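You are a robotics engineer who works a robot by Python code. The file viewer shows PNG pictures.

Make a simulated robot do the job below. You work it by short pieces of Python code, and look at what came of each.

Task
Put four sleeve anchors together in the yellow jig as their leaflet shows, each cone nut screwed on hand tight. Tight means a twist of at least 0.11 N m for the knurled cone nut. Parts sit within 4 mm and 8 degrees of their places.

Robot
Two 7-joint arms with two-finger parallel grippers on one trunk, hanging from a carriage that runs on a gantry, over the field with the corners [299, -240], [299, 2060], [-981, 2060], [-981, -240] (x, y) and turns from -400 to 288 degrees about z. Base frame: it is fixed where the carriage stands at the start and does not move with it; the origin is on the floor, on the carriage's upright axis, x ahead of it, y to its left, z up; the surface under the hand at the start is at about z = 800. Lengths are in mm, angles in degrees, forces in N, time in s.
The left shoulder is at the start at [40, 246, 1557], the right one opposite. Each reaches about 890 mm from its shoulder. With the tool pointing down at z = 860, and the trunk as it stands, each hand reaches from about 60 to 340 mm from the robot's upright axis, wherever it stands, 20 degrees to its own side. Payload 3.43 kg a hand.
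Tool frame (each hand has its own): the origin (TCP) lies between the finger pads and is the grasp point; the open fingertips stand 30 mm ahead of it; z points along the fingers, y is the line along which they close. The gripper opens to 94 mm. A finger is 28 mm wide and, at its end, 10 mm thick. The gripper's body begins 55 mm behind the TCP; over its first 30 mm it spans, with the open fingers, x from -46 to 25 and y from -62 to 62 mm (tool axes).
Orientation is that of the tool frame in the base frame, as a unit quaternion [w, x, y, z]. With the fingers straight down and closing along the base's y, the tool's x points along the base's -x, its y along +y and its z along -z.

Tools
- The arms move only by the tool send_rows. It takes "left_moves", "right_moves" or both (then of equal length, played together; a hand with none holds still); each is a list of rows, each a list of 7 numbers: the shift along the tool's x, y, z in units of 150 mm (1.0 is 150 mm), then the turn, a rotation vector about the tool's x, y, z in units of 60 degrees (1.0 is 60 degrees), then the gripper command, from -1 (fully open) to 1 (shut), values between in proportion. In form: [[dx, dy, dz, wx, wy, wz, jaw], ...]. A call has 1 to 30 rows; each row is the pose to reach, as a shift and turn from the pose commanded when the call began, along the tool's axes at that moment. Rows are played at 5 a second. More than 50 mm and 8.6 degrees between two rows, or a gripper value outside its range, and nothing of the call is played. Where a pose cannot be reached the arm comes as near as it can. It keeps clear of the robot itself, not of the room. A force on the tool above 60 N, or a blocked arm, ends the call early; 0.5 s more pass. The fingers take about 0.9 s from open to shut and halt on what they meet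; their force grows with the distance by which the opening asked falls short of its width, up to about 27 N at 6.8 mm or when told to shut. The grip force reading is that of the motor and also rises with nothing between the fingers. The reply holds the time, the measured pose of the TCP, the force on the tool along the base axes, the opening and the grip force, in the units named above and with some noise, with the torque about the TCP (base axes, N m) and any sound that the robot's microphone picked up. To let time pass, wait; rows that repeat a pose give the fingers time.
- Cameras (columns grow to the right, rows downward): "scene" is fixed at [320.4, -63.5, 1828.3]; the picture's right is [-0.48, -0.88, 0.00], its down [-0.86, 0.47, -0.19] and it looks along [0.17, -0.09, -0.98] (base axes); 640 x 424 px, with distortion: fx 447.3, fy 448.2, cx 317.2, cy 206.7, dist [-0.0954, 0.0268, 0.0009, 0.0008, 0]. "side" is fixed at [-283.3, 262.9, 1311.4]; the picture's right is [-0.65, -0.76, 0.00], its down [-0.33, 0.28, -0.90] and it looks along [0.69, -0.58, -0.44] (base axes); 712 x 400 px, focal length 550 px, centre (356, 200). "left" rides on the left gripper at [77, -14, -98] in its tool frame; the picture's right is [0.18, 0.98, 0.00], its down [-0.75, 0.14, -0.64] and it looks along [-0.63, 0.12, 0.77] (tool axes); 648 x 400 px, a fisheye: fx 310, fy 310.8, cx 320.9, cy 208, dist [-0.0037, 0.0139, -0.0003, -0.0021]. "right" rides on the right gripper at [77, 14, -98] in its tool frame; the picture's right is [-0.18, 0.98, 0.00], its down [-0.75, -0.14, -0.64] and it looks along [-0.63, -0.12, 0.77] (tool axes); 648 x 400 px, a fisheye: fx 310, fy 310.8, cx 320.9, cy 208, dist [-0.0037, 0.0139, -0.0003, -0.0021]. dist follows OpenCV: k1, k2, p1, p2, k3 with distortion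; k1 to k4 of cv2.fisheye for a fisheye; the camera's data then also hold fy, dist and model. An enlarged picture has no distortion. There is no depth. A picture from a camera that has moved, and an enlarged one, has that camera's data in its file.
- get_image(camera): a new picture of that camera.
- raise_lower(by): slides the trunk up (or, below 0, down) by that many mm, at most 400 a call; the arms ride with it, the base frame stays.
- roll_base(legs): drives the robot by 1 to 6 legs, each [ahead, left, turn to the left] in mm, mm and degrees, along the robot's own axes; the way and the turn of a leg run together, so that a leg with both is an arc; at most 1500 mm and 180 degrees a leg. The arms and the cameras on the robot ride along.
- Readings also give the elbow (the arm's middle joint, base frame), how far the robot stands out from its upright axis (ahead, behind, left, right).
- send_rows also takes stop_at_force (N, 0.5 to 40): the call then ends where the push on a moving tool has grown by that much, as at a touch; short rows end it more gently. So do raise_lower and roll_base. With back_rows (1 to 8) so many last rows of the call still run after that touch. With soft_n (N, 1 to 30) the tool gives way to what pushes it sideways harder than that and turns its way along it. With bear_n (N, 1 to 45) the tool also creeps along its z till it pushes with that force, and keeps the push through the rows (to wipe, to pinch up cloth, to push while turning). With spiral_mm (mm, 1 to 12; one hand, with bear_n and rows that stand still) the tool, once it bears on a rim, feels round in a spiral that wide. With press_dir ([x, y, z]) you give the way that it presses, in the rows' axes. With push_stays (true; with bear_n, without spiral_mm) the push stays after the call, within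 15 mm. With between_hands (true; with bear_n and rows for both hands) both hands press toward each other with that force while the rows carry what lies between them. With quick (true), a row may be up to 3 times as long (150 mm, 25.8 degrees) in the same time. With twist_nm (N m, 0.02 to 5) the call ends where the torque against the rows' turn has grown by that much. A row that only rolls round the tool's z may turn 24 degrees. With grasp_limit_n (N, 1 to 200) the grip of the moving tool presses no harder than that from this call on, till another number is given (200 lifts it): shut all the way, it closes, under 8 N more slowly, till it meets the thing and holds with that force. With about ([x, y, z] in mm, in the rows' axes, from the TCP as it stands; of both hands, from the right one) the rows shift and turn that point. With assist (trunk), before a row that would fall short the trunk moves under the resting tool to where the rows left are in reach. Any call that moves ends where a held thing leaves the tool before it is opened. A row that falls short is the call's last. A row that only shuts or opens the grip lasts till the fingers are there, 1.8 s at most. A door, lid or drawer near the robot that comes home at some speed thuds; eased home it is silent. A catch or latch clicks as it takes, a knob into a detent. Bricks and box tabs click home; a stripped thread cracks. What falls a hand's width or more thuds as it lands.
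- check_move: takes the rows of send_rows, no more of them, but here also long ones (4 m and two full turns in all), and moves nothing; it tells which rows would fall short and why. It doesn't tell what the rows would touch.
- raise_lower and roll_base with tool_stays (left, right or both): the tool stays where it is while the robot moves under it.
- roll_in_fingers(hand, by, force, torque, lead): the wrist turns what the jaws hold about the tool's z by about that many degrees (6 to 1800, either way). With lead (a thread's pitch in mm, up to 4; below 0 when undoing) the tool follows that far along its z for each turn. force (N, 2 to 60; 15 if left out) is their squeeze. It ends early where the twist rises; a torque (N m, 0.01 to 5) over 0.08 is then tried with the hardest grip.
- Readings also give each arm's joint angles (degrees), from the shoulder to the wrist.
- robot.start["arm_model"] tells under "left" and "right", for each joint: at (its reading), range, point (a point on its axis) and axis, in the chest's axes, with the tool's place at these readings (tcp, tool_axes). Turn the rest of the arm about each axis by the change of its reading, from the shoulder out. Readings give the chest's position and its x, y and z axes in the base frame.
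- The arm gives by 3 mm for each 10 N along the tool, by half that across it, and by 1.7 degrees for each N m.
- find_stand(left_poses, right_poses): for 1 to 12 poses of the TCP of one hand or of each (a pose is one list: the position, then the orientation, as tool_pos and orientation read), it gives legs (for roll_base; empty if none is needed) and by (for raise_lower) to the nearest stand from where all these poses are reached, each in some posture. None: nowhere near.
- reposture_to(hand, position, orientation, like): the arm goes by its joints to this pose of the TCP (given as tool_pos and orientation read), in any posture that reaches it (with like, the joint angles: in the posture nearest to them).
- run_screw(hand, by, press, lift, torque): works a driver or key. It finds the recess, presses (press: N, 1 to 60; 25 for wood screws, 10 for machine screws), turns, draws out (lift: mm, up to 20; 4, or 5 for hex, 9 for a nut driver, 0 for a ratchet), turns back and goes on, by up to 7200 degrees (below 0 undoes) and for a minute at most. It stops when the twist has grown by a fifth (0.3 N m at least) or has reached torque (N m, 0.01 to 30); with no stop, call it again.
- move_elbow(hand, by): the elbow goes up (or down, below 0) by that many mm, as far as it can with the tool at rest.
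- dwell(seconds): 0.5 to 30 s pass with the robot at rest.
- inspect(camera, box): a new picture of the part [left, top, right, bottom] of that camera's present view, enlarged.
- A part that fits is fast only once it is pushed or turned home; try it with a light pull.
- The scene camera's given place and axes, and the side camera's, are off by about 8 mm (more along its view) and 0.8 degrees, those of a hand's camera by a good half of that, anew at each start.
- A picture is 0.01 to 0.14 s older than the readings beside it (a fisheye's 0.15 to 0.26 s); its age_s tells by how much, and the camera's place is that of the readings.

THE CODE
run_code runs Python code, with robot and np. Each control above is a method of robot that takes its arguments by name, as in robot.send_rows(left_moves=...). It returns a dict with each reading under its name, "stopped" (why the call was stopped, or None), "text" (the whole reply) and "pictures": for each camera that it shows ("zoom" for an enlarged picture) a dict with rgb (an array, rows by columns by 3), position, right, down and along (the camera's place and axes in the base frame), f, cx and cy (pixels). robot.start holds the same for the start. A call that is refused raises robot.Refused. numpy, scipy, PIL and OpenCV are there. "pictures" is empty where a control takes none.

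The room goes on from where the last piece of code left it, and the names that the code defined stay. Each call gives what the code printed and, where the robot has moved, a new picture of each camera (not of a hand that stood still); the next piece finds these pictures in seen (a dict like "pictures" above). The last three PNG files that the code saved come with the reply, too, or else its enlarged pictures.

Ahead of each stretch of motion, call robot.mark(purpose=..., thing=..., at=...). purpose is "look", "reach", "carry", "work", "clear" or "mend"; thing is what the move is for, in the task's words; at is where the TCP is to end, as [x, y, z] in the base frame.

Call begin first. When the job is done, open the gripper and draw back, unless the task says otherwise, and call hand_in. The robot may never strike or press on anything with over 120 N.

Request:
begin()

```text
The code runs in /workdir/runs/start0.
time: 0.0
left_tool_pos: [386.2, -61.7, 1056.0]
left_orientation: [0.0, 0.0, 1.0, 0.0]
left_ft_force: [-0.7, -0.5, 0.1]
left_wrist_torque: [-0.01, 0.0, -0.02]
left_opening: 93.9
left_gripper_force: 0.0
left_joint angles: [8.7, -9.0, -36.9, 84.6, -15.0, -97.2, 52.6]
left_elbow: [115.5, 178.1, 1231.8]
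right_tool_pos: [334.9, -370.2, 1058.4]
right_orientation: [0.001, -0.001, 1.0, 0.001]
right_ft_force: [-0.4, -0.2, 0.1]
right_wrist_torque: [0.01, -0.03, 0.01]
right_opening: 94.0
right_gripper_force: 0.1
right_joint angles: [-10.7, -5.9, 24.3, 112.0, -5.1, -99.8, -19.9]
right_elbow: [5.9, -222.9, 1219.4]
trunk travel left (down, up): [-710.0, 71.0]
robot x, y, heading: [2.4, -3.7, -0.1]
stands out: [441.0, 94.0, 312.0, 432.0]
chest position: [-0.2, 0.6, 1557.1]
chest axes: [[1.0, 0.0, 0.0], [0.0, 1.0, 0.0], [0.0, 0.0, 1.0]]
at 0 s; pictures: scene, right, left, side
```

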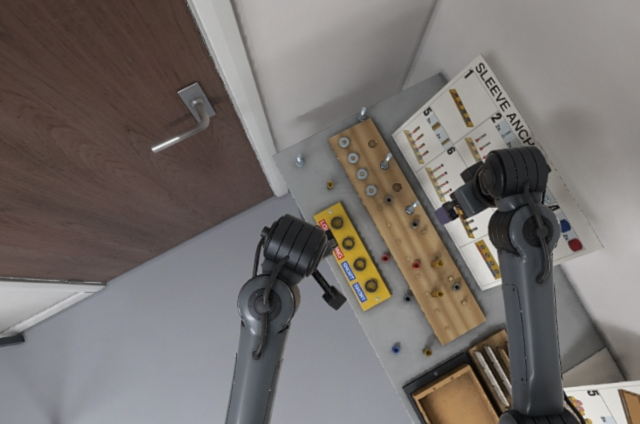

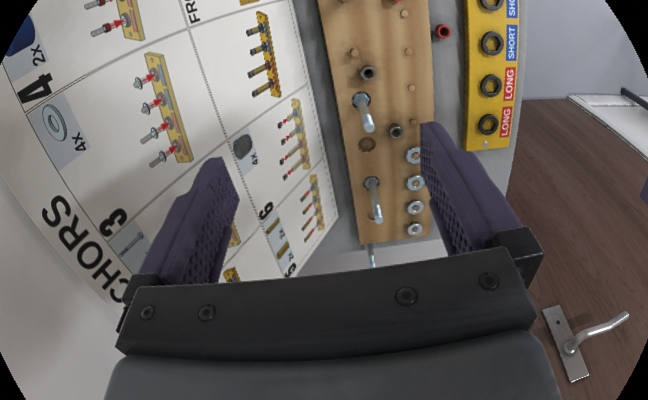

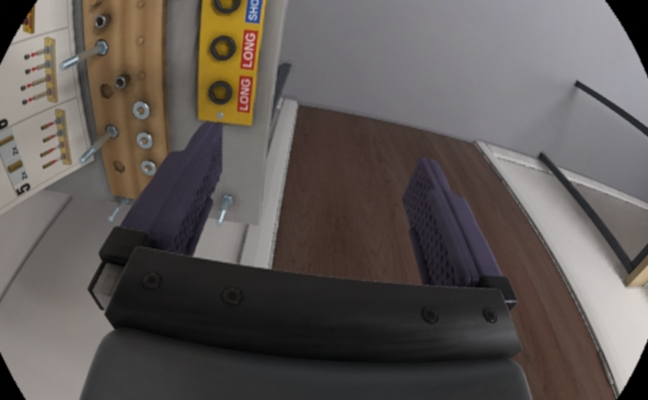

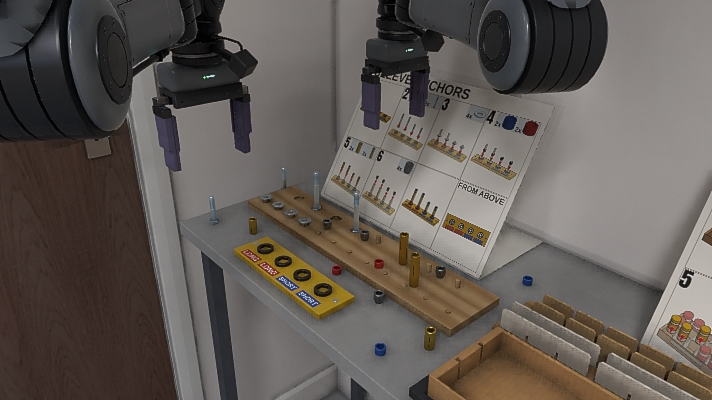

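```python
from PIL import Image
import os
print(robot.start.keys())
def insp(cam, box, name):
    r = robot.inspect(camera=cam, box=box)
    p = r['pictures']['zoom']
    Image.fromarray(p['rgb']).save(name)
    return p
p1=insp('side',[320,60,560,280],'a.png')
print(p1['rgb'].shape, {k:v for k,v in p1.items() if k!='rgb'})
p2=insp('side',[180,150,380,330],'b.png')
p3=insp('side',[320,200,540,380],'c.png')
```

```text
dict_keys(['stopped', 'text', 'time', 'left_tool_pos', 'left_orientation', 'left_ft_force', 'left_wrist_torque', 'left_opening', 'left_gripper_force', 'left_joint angles', 'left_elbow', 'right_tool_pos', 'right_orientation', 'right_ft_force', 'right_wrist_torque', 'right_opening', 'right_gripper_force', 'right_joint angles', 'right_elbow', 'trunk travel left (down, up)', 'robot x, y, heading', 'stands out', 'chest position', 'chest axes', 'pictures', 'arm_model'])
(400, 712, 3) {'position': array([-283.3,  262.9, 1311.4]), 'right': array([-0.6466, -0.7628,  0.    ]), 'down': array([-0.3321,  0.2815, -0.9003]), 'along': array([ 0.6867, -0.5821, -0.4353]), 'f': 999.1, 'cx': 203.3, 'cy': 254.5, 'age_s': 0.068}
at 0 s; pictures: a.png, b.png, c.png
```

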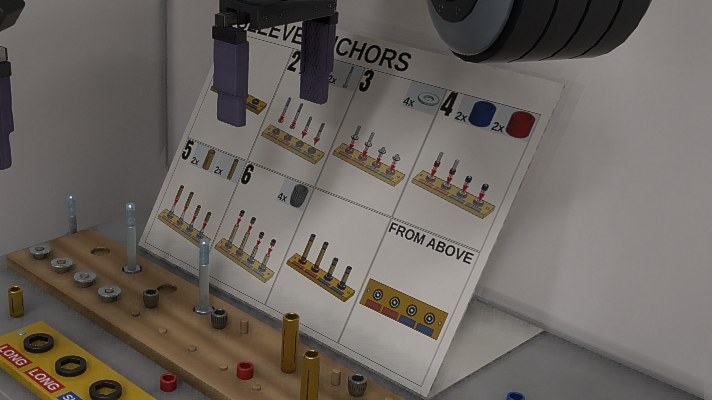

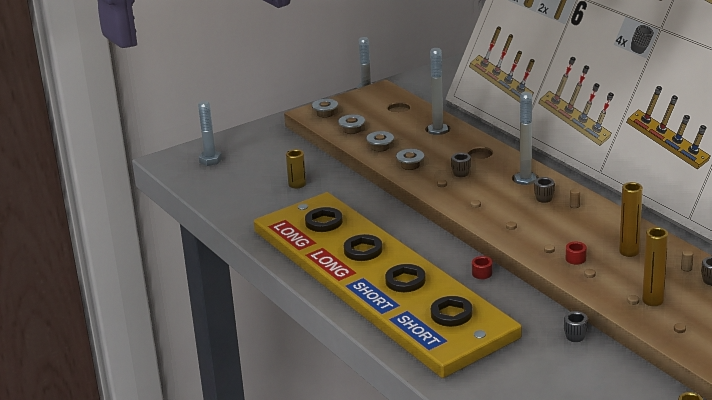

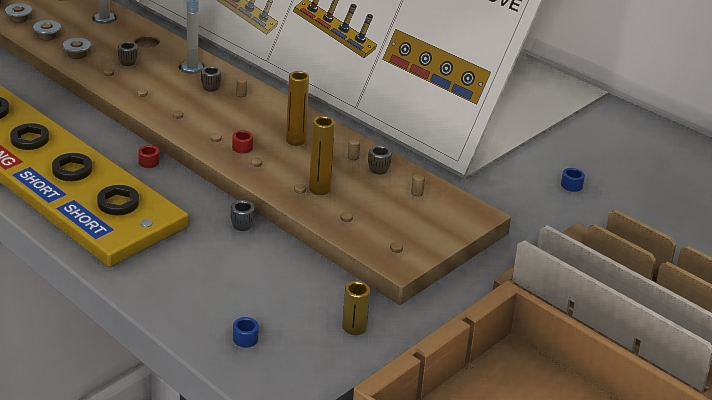

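```python
p1=insp('side',[355,85,475,160],'a.png')
p2=insp('side',[435,100,555,180],'b.png')
p3=insp('side',[325,135,445,225],'c.png')
```

```text
at 0 s; pictures: a.png, b.png, c.png
```

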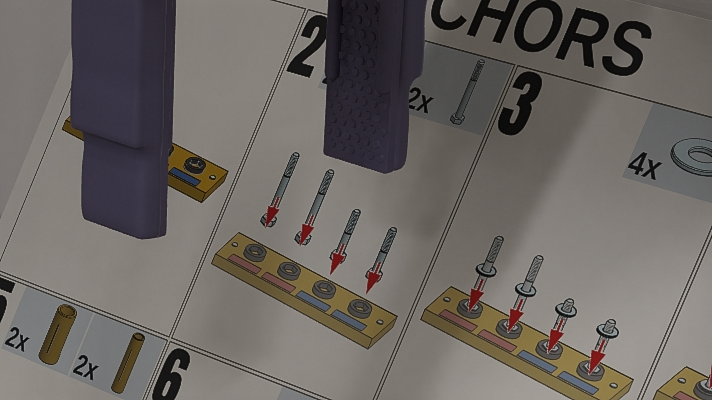

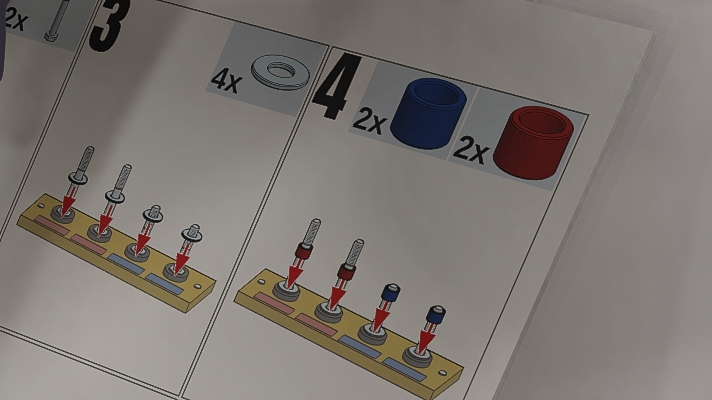

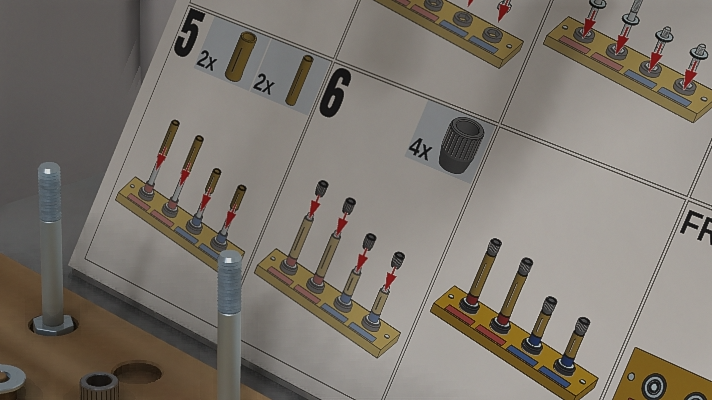

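```python
p1=insp('side',[355,150,455,230],'a.png')
p2=insp('side',[400,180,500,255],'b.png')
p3=insp('scene',[260,90,520,390],'c.png')
```

```text
at 0 s; pictures: a.png, b.png, c.png
```

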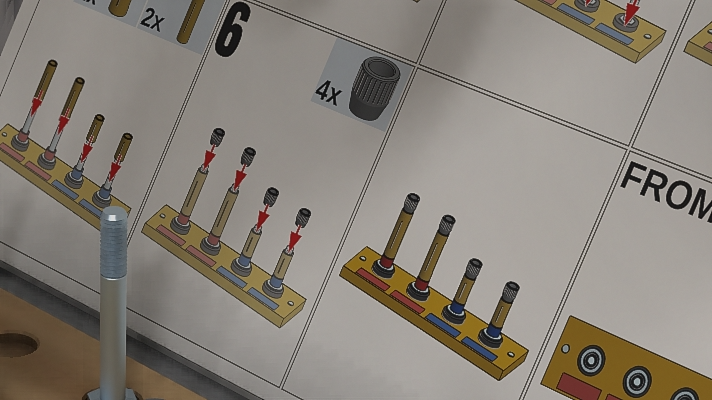

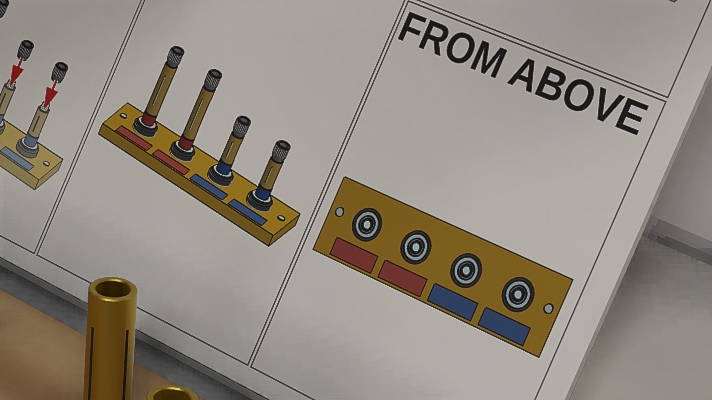

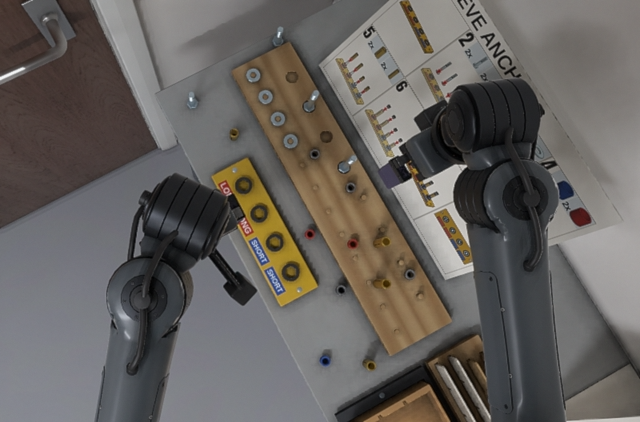

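```python
p1=insp('side',[195,160,313,240],'a.png')
p2=insp('side',[290,190,408,270],'b.png')
p3=insp('side',[350,225,468,310],'c.png')
```

```text
at 0 s; pictures: a.png, b.png, c.png
```

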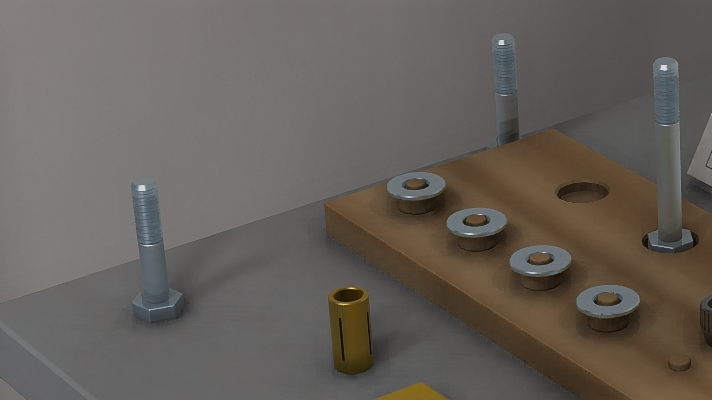

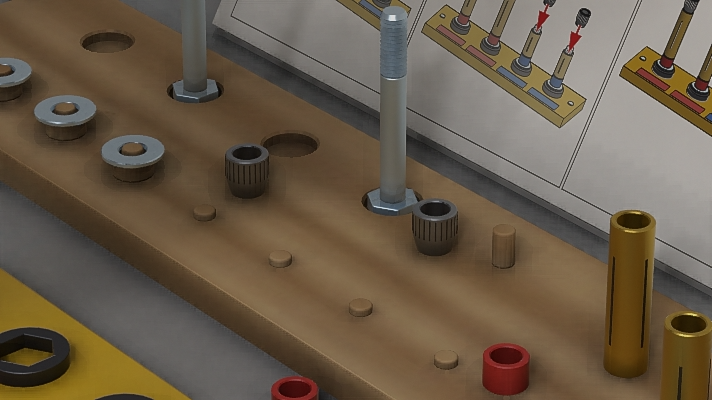

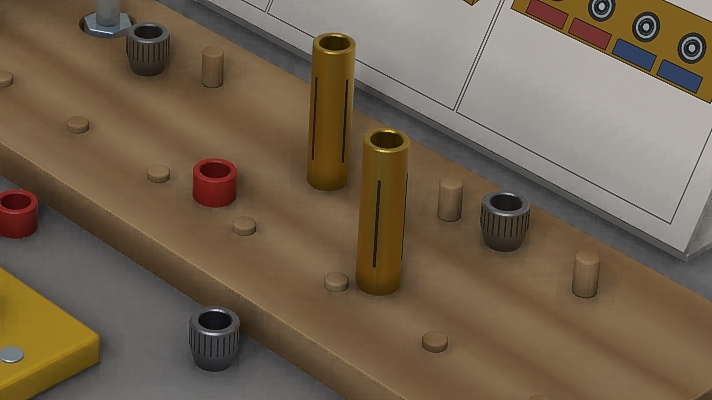

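```python
p1=insp('side',[230,235,360,322],'a.png')
p2=insp('side',[350,290,468,365],'b.png')
p3=insp('side',[335,135,425,180],'c.png')
```

```text
at 0 s; pictures: a.png, b.png, c.png
```

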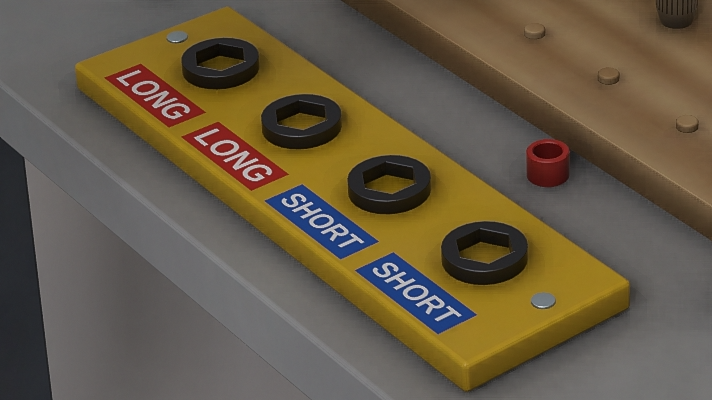

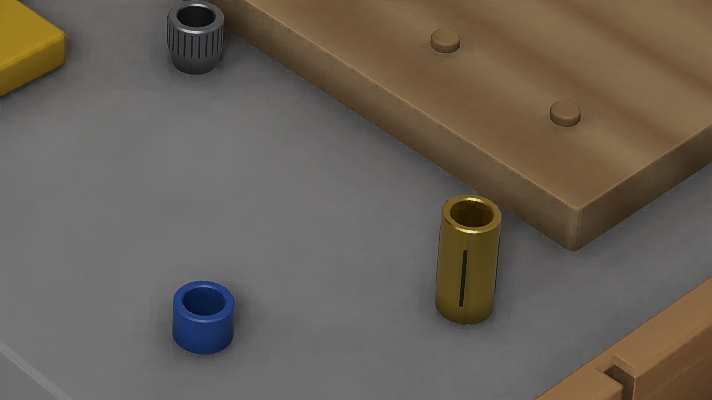

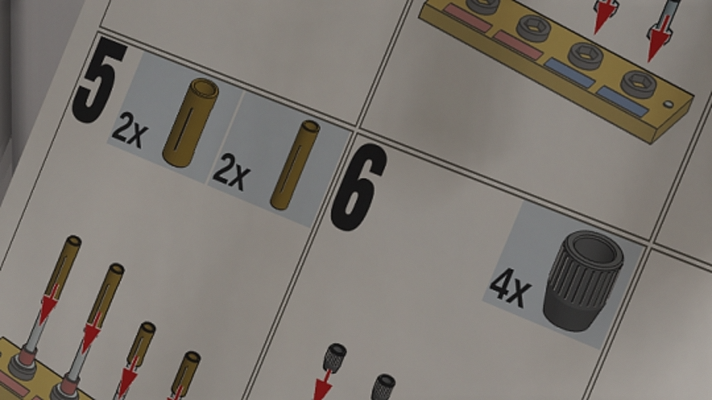

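```python
import cv2, json, pickle
from scipy.spatial.transform import Rotation as Rot
from scipy.optimize import least_squares
for c,p in robot.start['pictures'].items():
    print(c,{k:(v if k!='rgb' else v.shape) for k,v in p.items()})
print(robot.start['arm_model'])
Z={}
def zoom(cam,box,name):
    r = robot.inspect(camera=cam, box=box)
    p = r['pictures']['zoom']; p['cam']=cam
    Z[name]=p
    Image.fromarray(p['rgb']).save(name+'.png')
    return p
zoom('scene',[285,100,415,186],'s1');zoom('scene',[300,180,440,272],'s2');zoom('scene',[345,255,505,361],'s3')
for k in Z: print(k,{kk:v for kk,v in Z[k].items() if kk!='rgb'})
```

```text
scene {'position': array([ 320.4,  -63.5, 1828.3]), 'right': array([-0.4769, -0.8789,  0.    ]), 'down': array([-0.8621,  0.4678, -0.1948]), 'along': array([ 0.1712, -0.0929, -0.9809]), 'f': 447.3, 'cx': 317.2, 'cy': 206.7, 'fy': 448.2, 'dist': array([-0.0954,  0.0268,  0.0009,  0.0008,  0.    ]), 'model': 'radial', 'age_s': 0.065, 'rgb': (424, 640, 3)}
right {'position': array([ 259.3, -356.8, 1156.6]), 'right': array([0.1831, 0.9831, 0.001 ]), 'down': array([ 0.7534, -0.141 ,  0.6423]), 'along': array([ 0.6315, -0.1169, -0.7665]), 'f': 310.0, 'cx': 320.9, 'cy': 208.0, 'fy': 310.8, 'dist': array([-0.0037,  0.0139, -0.0003, -0.0021]), 'model': 'fisheye', 'age_s': 0.252, 'rgb': (400, 648, 3)}
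left {'position': array([ 310.4,  -76. , 1154.7]), 'right': array([-1.845e-01,  9.828e-01,  1.000e-04]), 'down': array([0.7529, 0.1412, 0.6428]), 'along': array([ 0.6317,  0.1187, -0.766 ]), 'f': 310.0, 'cx': 320.9, 'cy': 208.0, 'fy': 310.8, 'dist': array([-0.0037,  0.0139, -0.0003, -0.0021]), 'model': 'fisheye', 'age_s': 0.211, 'rgb': (400, 648, 3)}
side {'position': array([-283.3,  262.9, 1311.4]), 'right': array([-0.6466, -0.7628,  0.    ]), 'down': array([-0.3321,  0.2815, -0.9003]), 'along': array([ 0.6867, -0.5821, -0.4353]), 'f': 549.5, 'cx': 356.0, 'cy': 200.0, 'age_s': 0.068, 'rgb': (400, 712, 3)}
{'left': {'at': [8.72, -8.97, -36.89, 84.56, -14.97, -97.15, 52.64], 'range': [[-66.0, 170.0], [-23.0, 147.0], [-147.0, 147.0], [2.0, 144.0], [-84.0, 84.0], [-115.0, 115.0], [-172.0, 172.0]], 'point': [[40.0, 173.2, 0.0], [40.0, 246.2, 0.0], [55.2, 230.3, -99.2], [115.0, 174.8, -324.1], [340.2, 0.5, -321.1], [387.2, -61.1, -311.4], [387.2, -61.1, -366.4]], 'axis': [[0.0, -1.0, 0.0], [0.9884, 0.0, 0.1516], [-0.1498, 0.1559, 0.9764], [-0.6122, -0.79, 0.0322], [-0.0755, 0.099, 0.9922], [-0.7948, -0.6069, 0.0], [0.0001, 0.0, 1.0]], 'slides': [False, False, False, False, False, False, False], 'tcp': [387.2, -61.1, -501.4], 'tool_axes': [[-1.0, -0.0001, 0.0001], [-0.0001, 1.0, 0.0], [-0.0001, 0.0, -1.0]]}, 'right': {'at': [-10.73, -5.91, 24.27, 111.96, -5.07, -99.81, -19.93], 'range': [[-66.0, 170.0], [-23.0, 147.0], [-147.0, 147.0], [2.0, 144.0], [-84.0, 84.0], [-115.0, 115.0], [-172.0, 172.0]], 'point': [[40.0, -173.2, 0.0], [40.0, -246.2, 0.0], [21.2, -235.7, -99.3], [5.0, -224.1, -337.7], [262.7, -344.1, -320.5], [335.1, -370.4, -307.2], [335.1, -370.3, -362.2]], 'axis': [[0.0, -1.0, 0.0], [-0.9825, 0.0, 0.1861], [-0.1851, 0.1029, -0.9773], [-0.4213, -0.9068, -0.0157], [0.1603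, -0.0575, -0.9854], [-0.3408, -0.9401, -0.0006], [0.0002, 0.0006, -1.0]], 'slides': [False, False, False, False, False, False, False], 'tcp': [335.2, -370.3, -497.2], 'tool_axes': [[-1.0, 0.0, -0.0002], [0.0, 1.0, 0.0006], [0.0002, 0.0006, -1.0]]}}
s1 {'position': array([ 320.4,  -63.5, 1828.3]), 'right': array([-0.4769, -0.8789,  0.    ]), 'down': array([-0.8621,  0.4678, -0.1948]), 'along': array([ 0.1712, -0.0929, -0.9809]), 'f': 2173.4, 'cx': 158.7, 'cy': 522.8, 'age_s': 0.065, 'cam': 'scene'}
s2 {'position': array([ 320.4,  -63.5, 1828.3]), 'right': array([-0.4769, -0.8789,  0.    ]), 'down': array([-0.8621,  0.4678, -0.1948]), 'along': array([ 0.1712, -0.0929, -0.9809]), 'f': 2029.0, 'cx': 78.2, 'cy': 123.3, 'age_s': 0.065, 'cam': 'scene'}
s3 {'position': array([ 320.4,  -63.5, 1828.3]), 'right': array([-0.4769, -0.8789,  0.    ]), 'down': array([-0.8621,  0.4678, -0.1948]), 'along': array([ 0.1712, -0.0929, -0.9809]), 'f': 1723.4, 'cx': -104.9, 'cy': -186.2, 'age_s': 0.065, 'cam': 'scene'}
at 0 s; pictures: s1.png, s2.png, s3.png
```

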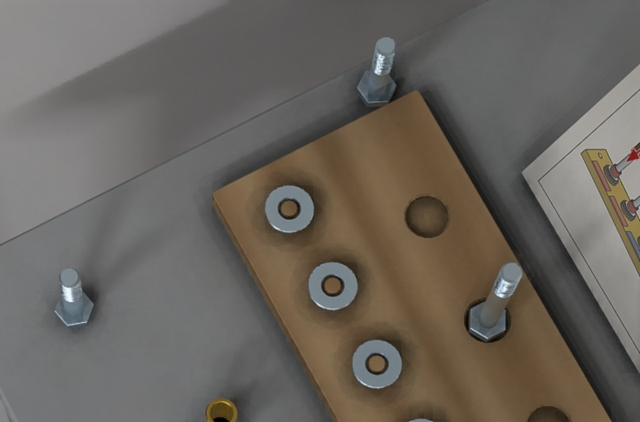

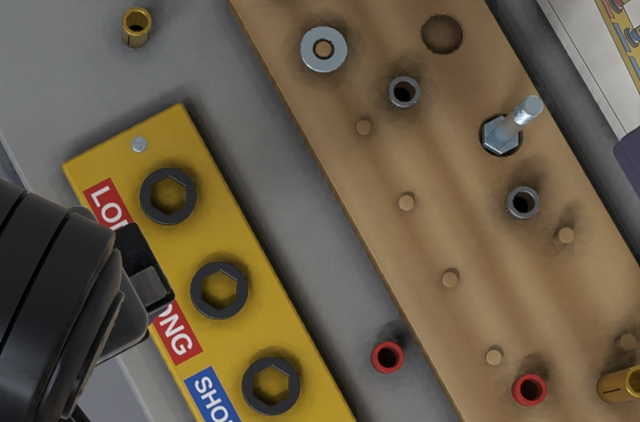

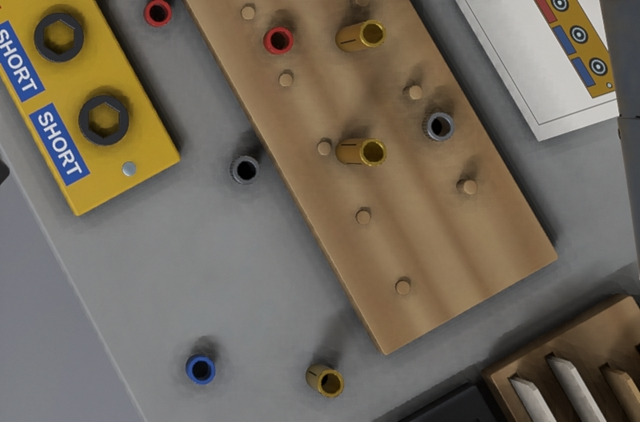

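```python
zoom('right',[320,100,530,280],'r1');zoom('right',[320,0,530,140],'r2');zoom('left',[50,0,290,230],'l1')
for k in ['r1','r2','l1']: print(k,{kk:v for kk,v in Z[k].items() if kk!='rgb'})
```

```text
r1 {'position': array([ 259.3, -356.8, 1156.6]), 'right': array([0.1831, 0.9831, 0.001 ]), 'down': array([ 0.7534, -0.141 ,  0.6423]), 'along': array([ 0.6315, -0.1169, -0.7665]), 'f': 768.6, 'cx': 2.3, 'cy': 382.4, 'age_s': 0.252, 'cam': 'right'}
r2 {'position': array([ 259.3, -356.8, 1156.6]), 'right': array([0.1831, 0.9831, 0.001 ]), 'down': array([ 0.7534, -0.141 ,  0.6423]), 'along': array([ 0.6315, -0.1169, -0.7665]), 'f': 658.4, 'cx': 2.2, 'cy': 717.4, 'age_s': 0.252, 'cam': 'right'}
l1 {'position': array([ 310.4,  -76. , 1154.7]), 'right': array([-1.845e-01,  9.828e-01,  1.000e-04]), 'down': array([0.7529, 0.1412, 0.6428]), 'along': array([ 0.6317,  0.1187, -0.766 ]), 'f': 456.7, 'cx': 693.5, 'cy': 567.6, 'age_s': 0.211, 'cam': 'left'}
at 0 s; pictures: r1.png, r2.png, l1.png
```

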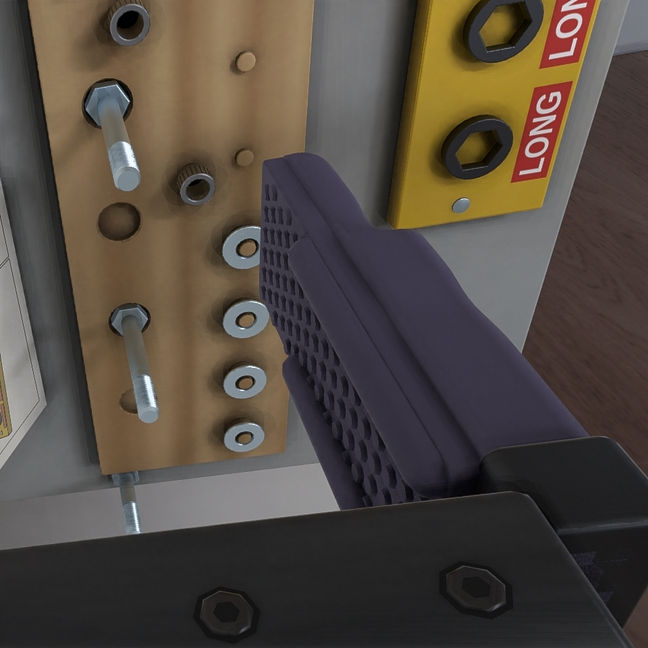

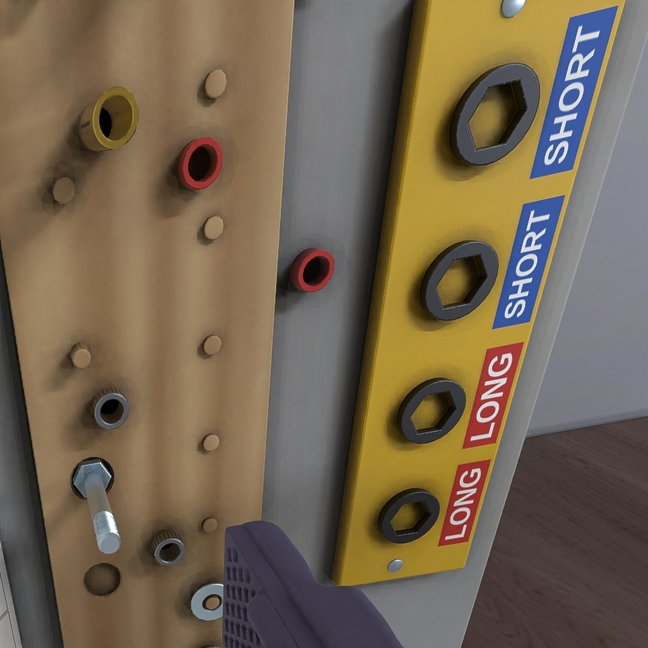

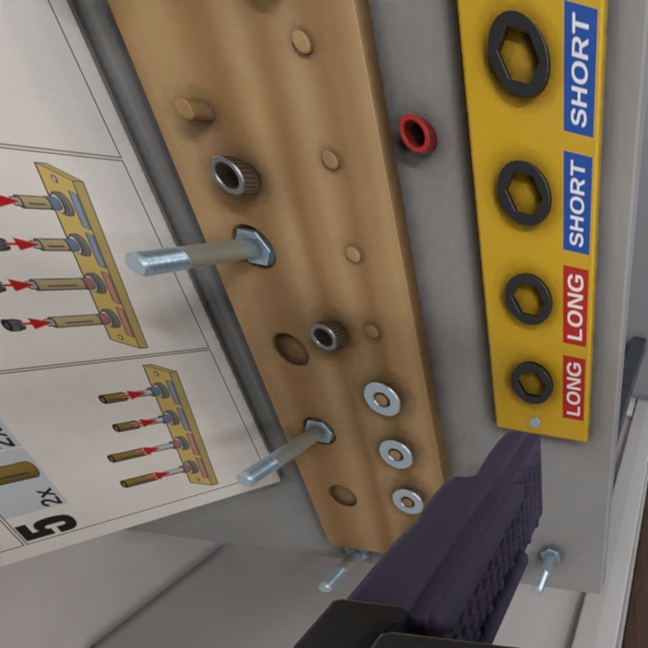

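```python
zoom('side',[195,160,313,240],'d1');zoom('side',[290,190,408,270],'d2');zoom('side',[350,225,468,310],'d3')
zoom('side',[230,235,360,322],'d4');zoom('side',[350,290,468,365],'d5');zoom('side',[470,250,588,320],'d6')
zoom('scene',[480,270,620,362],'s4')
Image.fromarray(Z['d6']['rgb']).save('a.png');Image.fromarray(Z['s4']['rgb']).save('b.png')
```

```text
at 0 s; pictures: s4.png, a.png, b.png
```

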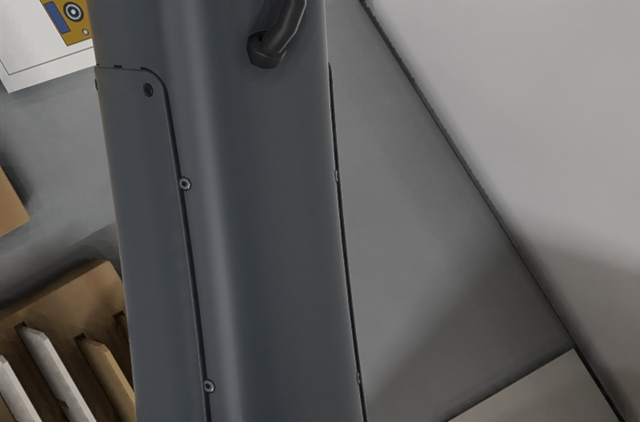

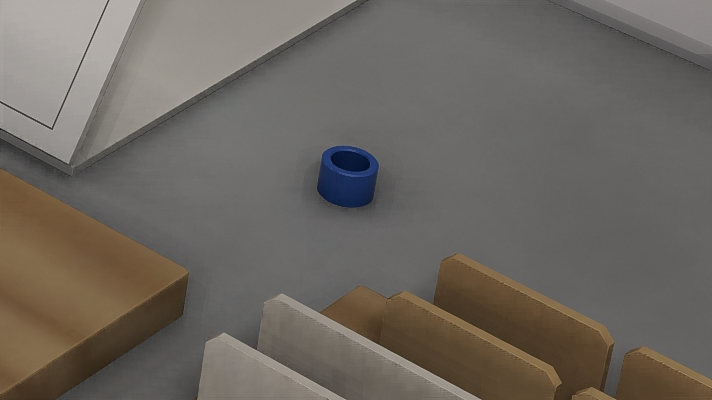

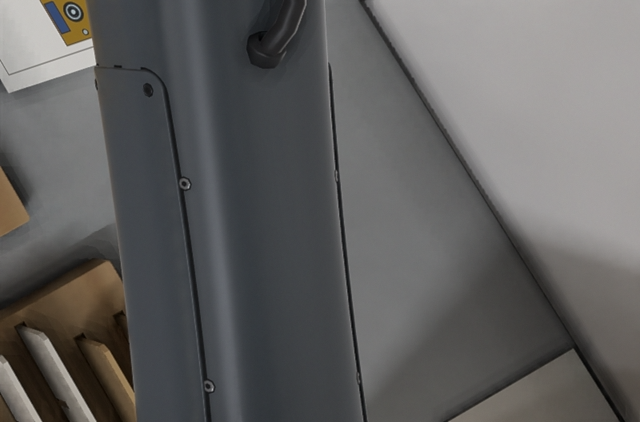

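```python
OBS={
'd1':dict(BS1=(144,183),BS2=(503,37),BL1=(666,62),W1=(416,184),W2=(476,222),W3=(540,260),W4=(608,300),SS1=(348,295)),
'd2':dict(W3=(65,110),W4=(133,151),N1=(247,155),N2=(435,209),BL2=(393,11),R2=(506,355),SL1=(633,220),SL2=(688,322),p1=(204,211),p2=(280,257),p3=(360,306),p4=(446,358)),
'd3':dict(N2=(148,33),R2=(214,168),SL1=(334,42),SL2=(386,139),N3=(505,202),N4=(214,318),R1=(16,200)),
'd4':dict(J1=(220,57),J2=(301,115),J3=(389,178),J4=(484,246),K1=(177,36),K2=(543,299),R1=(548,150)),
'd5':dict(N4=(195,15),B1=(204,299),SS2=(471,213)),
's1':dict(BS1=(69,276),BS2=(385,46),BL1=(511,272),W1=(289,208),W2=(333,286),W3=(377,363),SS1=(222,411)),
's2':dict(SS1=(136,21),W4=(324,48),N1=(404,91),N2=(523,202),BL2=(532,105),K1=(139,144),J1=(168,195),J2=(219,290),J3=(271,386),R1=(387,357),R2=(530,390),p1=(364,127),p2=(406,201),p3=(450,278),p4=(494,356)),
's3':dict(J3=(58,37),J4=(104,120),K2=(129,169),R1=(157,12),R2=(279,40),SL1=(373,33),SL2=(373,152),N3=(439,126),N4=(244,170),B1=(201,370),SS2=(331,383)),
'r1':dict(N2=(130,24),N1=(197,189),BL2=(127,180),BL1=(149,415),W4=(246,247),W3=(246,320),W2=(245,382),W1=(244,436),J1=(478,147),J2=(505,28),K1=(461,205),p2=(246,61),p1=(245,157)),
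'r2':dict(J4=(497,114),J3=(462,280),J2=(432,410),J1=(410,516),K1=(395,565),R1=(314,269),R2=(202,163),SL1=(114,118),N2=(111,410),N1=(169,551),BL2=(109,545),p4=(213,227),p3=(211,344),p2=(211,442),p1=(210,524)),
'l1':dict(J4=(518,54),J3=(524,193),J2=(528,298),J1=(532,382),K1=(535,422),R1=(415,134),N2=(228,175),N1=(324,336),BL2=(132,264),BL1=(245,480),W4=(381,399),W3=(395,454),W2=(407,501),BS1=(538,590),BS2=(324,587)),
}
CAMS=['scene','side','left','right']
CAL={c:np.zeros(6) for c in CAMS}   # shift (cam axes, mm), rot (cam axes, rad)
def campose(p,cal=None):
    cal=CAL if cal is None else cal
    R=np.stack([p['right'],p['down'],p['along']],1)
    u,_,vt=np.linalg.svd(R);R=u@vt
    d=cal[p['cam']]
    return p['position']+R@d[:3], R@Rot.from_rotvec(d[3:]).as_matrix()
def proj(p,X,cal=None):
    c,R=campose(p,cal); q=(np.asarray(X,float)-c)@R
    if p.get('model')=='fisheye':
        r=np.hypot(q[...,0],q[...,1]); th=np.arctan2(r,q[...,2]);k=p['dist']
        td=th*(1+k[0]*th**2+k[1]*th**4+k[2]*th**6+k[3]*th**8)
        return np.stack([p['cx']+p['f']*td*q[...,0]/r,p['cy']+p['fy']*td*q[...,1]/r],-1)
    x=q[...,0]/q[...,2];y=q[...,1]/q[...,2]
    if p.get('model')=='radial':
        k1,k2,p1_,p2_,k3=p['dist'];r2=x*x+y*y;g=1+k1*r2+k2*r2*r2+k3*r2**3
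        x,y=x*g+2*p1_*x*y+p2_*(r2+2*x*x),y*g+p1_*(r2+2*y*y)+2*p2_*x*y
    return np.stack([p['cx']+p['f']*x,p['cy']+p.get('fy',p['f'])*y],-1)
def ray(p,uv,cal=None):
    c,R=campose(p,cal); d=R@np.array([(uv[0]-p['cx'])/p['f'],(uv[1]-p['cy'])/p['f'],1.]); return c,d/np.linalg.norm(d)
def onz(p,uv,z):
    c,d=ray(p,uv); return c+d*(z-c[2])/d[2]
def tri(rs):
    A=np.zeros((3,3));b=np.zeros(3)
    for c,d in rs:
        M=np.eye(3)-np.outer(d,d);A+=M;b+=M@c
    return np.linalg.solve(A,b)
names=sorted({n for o in OBS.values() for n in o})
P={n:tri([ray(Z[k],o[n]) for k,o in OBS.items() if n in o]) for n in names}
def ba():
    def res(x):
        cal={c:x[6*i:6*i+6]*np.array([1,1,1,.01,.01,.01]) for i,c in enumerate(CAMS)}
        X={n:x[24+3*i:27+3*i] for i,n in enumerate(names)}
        r=[]
        for k,o in OBS.items():
            ns=list(o); r.append(((proj(Z[k],np.array([X[n] for n in ns]),cal)-np.array([o[n] for n in ns]))/np.array([[3. if n[:2] in('BL','BS') else 1.] for n in ns])).ravel())
        for i,c in enumerate(CAMS):
            s=1 if i<2 else .55
            r.append(x[6*i:6*i+6]/(s*np.array([5,5,8,.8,.8,.8])))
        for g in (['W1','W2','W3','W4'],['J1','J2','J3','J4'],['p1','p2','p3','p4'],['N1','N2','N3'],['SL1','SL2'],['R1','B1'],['SS1','SS2']):
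            z=np.array([X[n][2] for n in g]); r.append((z-z.mean())/.15)
        return np.concatenate(r)
    x0=np.concatenate([np.zeros(24)]+[P[n] for n in names])
    s=least_squares(res,x0)
    for i,c in enumerate(CAMS): CAL[c]=s.x[6*i:6*i+6]*np.array([1,1,1,.01,.01,.01])
    for i,n in enumerate(names): P[n]=s.x[24+3*i:27+3*i]
    print('rms',np.sqrt(np.mean(s.fun**2)))
    return s
s=ba()
np.set_printoptions(precision=2,suppress=True,linewidth=160)
for c in CAMS: print(c,CAL[c][:3],np.degrees(CAL[c][3:]))
cov=np.linalg.inv(s.jac.T@s.jac)
for i,n in enumerate(names): print(n,P[n],np.sqrt(np.diag(cov)[24+3*i:27+3*i]))
print('B2',onz(Z['d6'],(350,161),P['B1'][2]))
```

```text
rms 0.504307174642525
scene [-2.05  0.39 -2.98] [-0.4  -0.46 -0.75]
side [5.22 1.   6.41] [-0.01  0.83  0.07]
left [0.71 1.24 0.58] [0.01 0.08 0.  ]
right [-0.07 -0.58 -0.1 ] [ 0.01 -0.25  0.06]
B1 [ 130.8  -151.77  809.6 ] [2.4  2.07 3.94]
BL1 [ 510.49 -334.78  889.91] [3.42 2.53 3.78]
BL2 [ 390.32 -335.14  890.71] [2.76 2.37 3.67]
BS1 [ 611.91 -160.81  854.81] [4.12 2.44 4.05]
BS2 [ 642.83 -346.61  855.59] [4.44 2.93 4.25]
J1 [ 440.96 -169.46  816.24] [2.9  2.11 3.89]
J2 [ 387.28 -169.57  816.25] [2.67 2.08 3.89]
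J3 [ 332.97 -169.33  816.27] [2.5  2.06 3.89]
J4 [ 278.88 -169.55  816.27] [2.39 2.05 3.88]
K1 [ 472.35 -169.42  811.68] [3.06 2.14 3.96]
K2 [ 247.65 -169.4   811.95] [2.38 2.08 3.94]
N1 [ 431.31 -298.82  827.87] [2.89 2.25 3.91]
N2 [ 354.36 -323.59  827.94] [2.6  2.29 3.91]
N3 [ 187.52 -336.84  827.94] [2.4  2.37 3.91]
N4 [ 216.02 -228.39  814.99] [2.37 2.11 3.94]
R1 [ 318.68 -229.24  809.56] [2.48 2.09 3.94]
R2 [ 272.17 -281.19  823.7 ] [2.39 2.15 3.89]
SL1 [ 253.73 -319.4   868.44] [2.36 2.21 3.65]
SL2 [ 197.84 -286.26  868.5 ] [2.34 2.13 3.65]
SS1 [ 526.74 -196.69  828.33] [3.34 2.18 3.86]
SS2 [  94.78 -210.01  828.3 ] [2.47 2.12 3.86]
W1 [ 602.62 -274.59  822.21] [3.84 2.37 3.95]
W2 [ 558.31 -274.5   822.19] [3.56 2.32 3.95]
W3 [ 514.61 -274.72  822.17] [3.31 2.27 3.95]
W4 [ 470.4  -274.96  822.14] [3.08 2.24 3.94]
p1 [ 426.24 -274.44  814.62] [2.87 2.21 3.96]
p2 [ 382.46 -274.59  814.59] [2.69 2.18 3.95]
p3 [ 338.32 -274.88  814.56] [2.55 2.17 3.95]
p4 [ 294.23 -274.89  814.56] [2.44 2.16 3.95]
B2 [  93.76 -443.77  809.6 ]
at 0 s; pictures: none, as the robot has not moved
```

```python
zoom('side',[335,40,465,135],'f1');zoom('side',[135,75,275,180],'f2');zoom('right',[100,100,560,330],'f3')
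```

```text
at 0 s; pictures: f1.png, f2.png, f3.png
```

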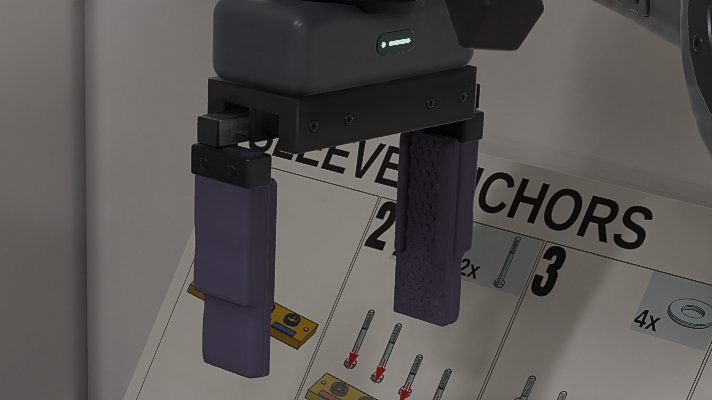

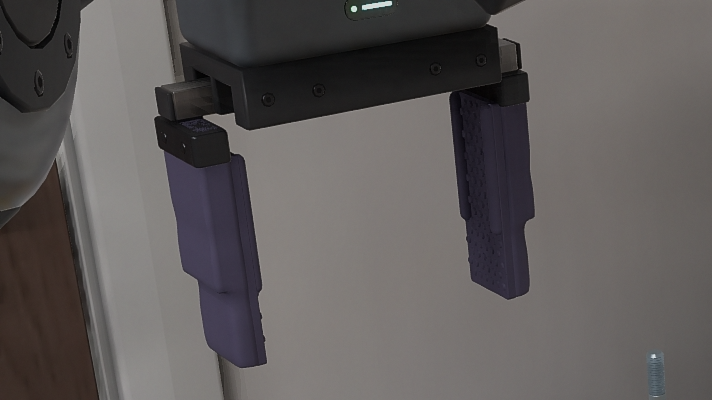

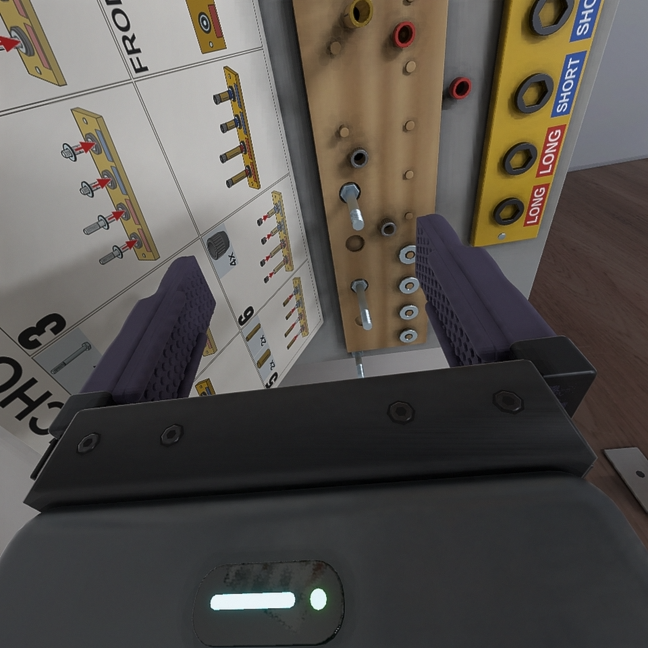

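```python
def rect(p,C,half=16,s=8):
    # top-down view: image right = +x , image up = +y
    g=(np.arange(int(2*half*s))+.5)/s-half
    X=np.zeros((len(g),len(g),3));X[...,0]=C[0]+g[None,:];X[...,1]=C[1]-g[:,None];X[...,2]=C[2]
    uv=proj(p,X).astype(np.float32)
    return cv2.remap(p['rgb'],uv[...,0],uv[...,1],cv2.INTER_CUBIC)
def gam(im,g=.6): return (255*(im/255.)**g).astype(np.uint8)
def zoom_at(cam,X,name,w=None,base=None,save=False):
    p=dict(base if base is not None else LAST[cam]);p['cam']=cam
    u,v=proj(p,X); H,W=p['rgb'].shape[:2]
    w=w or W/6; h=w*H/W if cam in('scene','side') else w
    l,t=u-w/2,v-h/2
    l=min(max(l,0),W-w);t=min(max(t,0),H-h)
    r=robot.inspect(camera=cam,box=[int(round(l)),int(round(t)),int(round(l+w)),int(round(t+h))])
    q=r['pictures']['zoom'];q['cam']=cam;Z[name]=q
    if save: Image.fromarray(q['rgb']).save(name+'.png')
    return q
LAST={c:dict(robot.start['pictures'][c],cam=c) for c in CAMS}
rows=[]
for cam in ['scene','side','right']:
    rows.append(np.hstack([gam(rect(zoom_at(cam,P[j],cam+j,w=None if cam!='right' else 70),P[j])) for j in ['J1','J2','J3','J4']]))
Image.fromarray(np.vstack(rows)).save('a.png')
rows=[]
HZ={'BL1':812.5,'BL2':812.5,'BS1':804,'BS2':804}
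for cam in ['scene','side','right','left']:
    rows.append(np.hstack([gam(rect(zoom_at(cam,[P[j][0],P[j][1],HZ[j]],cam+j,w=None if cam in('scene','side') else 70),[P[j][0],P[j][1],HZ[j]])) for j in HZ]))
Image.fromarray(np.vstack(rows)).save('b.png')
```

```text
at 0 s; pictures: a.png, b.png
```

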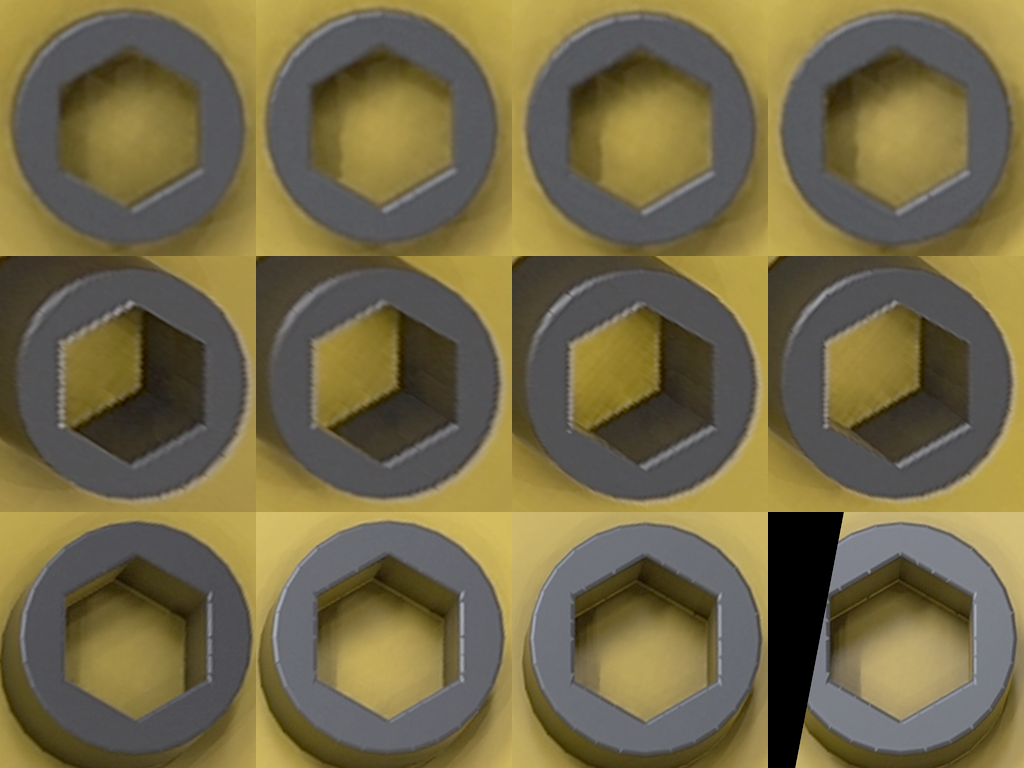

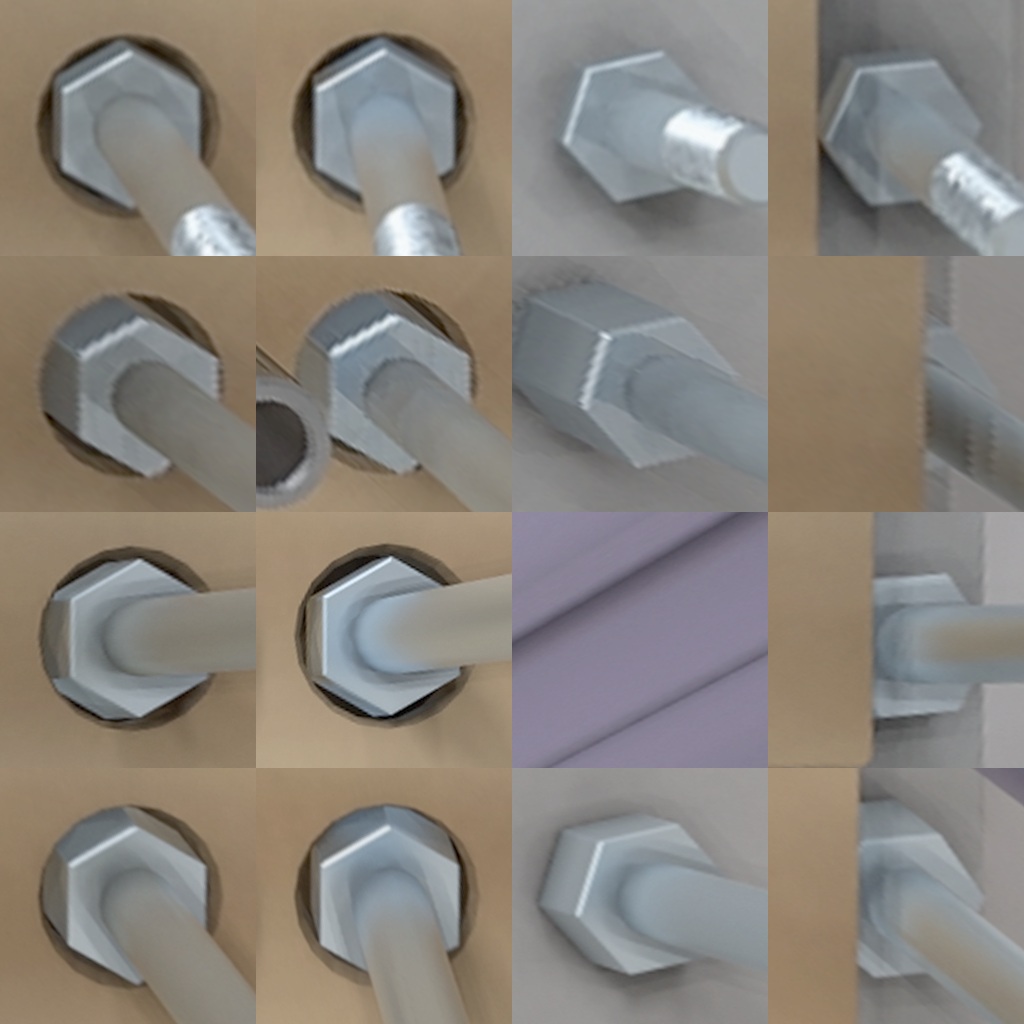

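```python
Q0=[0,0,1,0]
ps=[[643,-347,865],[643,-347,940],[612,-161,865],[603,-275,845],[94,-444,830],[94,-444,960],[95,-210,840],[131,-152,830],[441,-169,960],[279,-169,845],[441,-169,845],[510,-335,960]]
print(robot.find_stand(right_poses=[p+Q0 for p in ps]))
print(robot.find_stand(right_poses=[p+Q0 for p in ps[:4]]))
print(robot.find_stand(left_poses=[p+Q0 for p in ps]))
sd=LAST['side'];sc=LAST['scene']
def ray_any(p,uv):
    c,R=campose(p)
    f=lambda a: proj(p,c+R@np.array([a[0],a[1],1.])*100)-np.array(uv)
    a=least_squares(f,[(uv[0]-p['cx'])/p['f']+1e-4,(uv[1]-p['cy'])/p['f']]).x
    d=R@np.array([a[0],a[1],1.]);return c,d/np.linalg.norm(d)
print('leaflet TR',tri([ray_any(sd,(555,105)),ray_any(sc,(604,248))]))
print('leaflet BR',tri([ray_any(sd,(479,280)),ray_any(sc,(481,290))]))
print('leaflet BL',tri([ray_any(sd,(321,192)),ray_any(sc,(391,134))]))
c,d=ray_any(sc,(481,54));print('leaflet TL',c+d*(1030-c[2])/d[2])
for n,uv in dict(c1=(273,155),c2=(440,73),wall=(612,352),box=(403,389),box2=(505,328)).items():
    c,d=ray_any(sc,uv);print(n,c+d*(798-c[2])/d[2])
```

```text
{'stopped': None, 'text': 'legs: [[150.0, 75.0, 0.0]]\nby: -200.0', 'legs': [[150.0, 75.0, 0.0]], 'by': -200.0, 'pictures': {}}
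{'stopped': None, 'text': 'legs: [[150.0, 0.0, 0.0]]\nby: -200.0', 'legs': [[150.0, 0.0, 0.0]], 'by': -200.0, 'pictures': {}}
{'stopped': None, 'text': 'legs: [[0.0, -75.0, 0.0], [0.0, 0.0, -60.0]]\nby: -300.0', 'legs': [[0.0, -75.0, 0.0], [0.0, 0.0, -60.0]], 'by': -300.0, 'pictures': {}}
leaflet TR [ 150.3  -540.92 1065.38]
leaflet BR [ 150.7  -391.14  799.79]
leaflet BL [ 570.13 -388.81  810.24]
leaflet TL [ 580.9  -561.77 1030.  ]
c1 [ 660.22 -112.54  798.  ]
c2 [ 658.57 -582.96  798.  ]
wall [-118.45 -591.42  798.  ]
box [  46.52 -125.76  798.  ]
box2 [  50.9 -396.4  798. ]
at 0 s; pictures: scene, side
```

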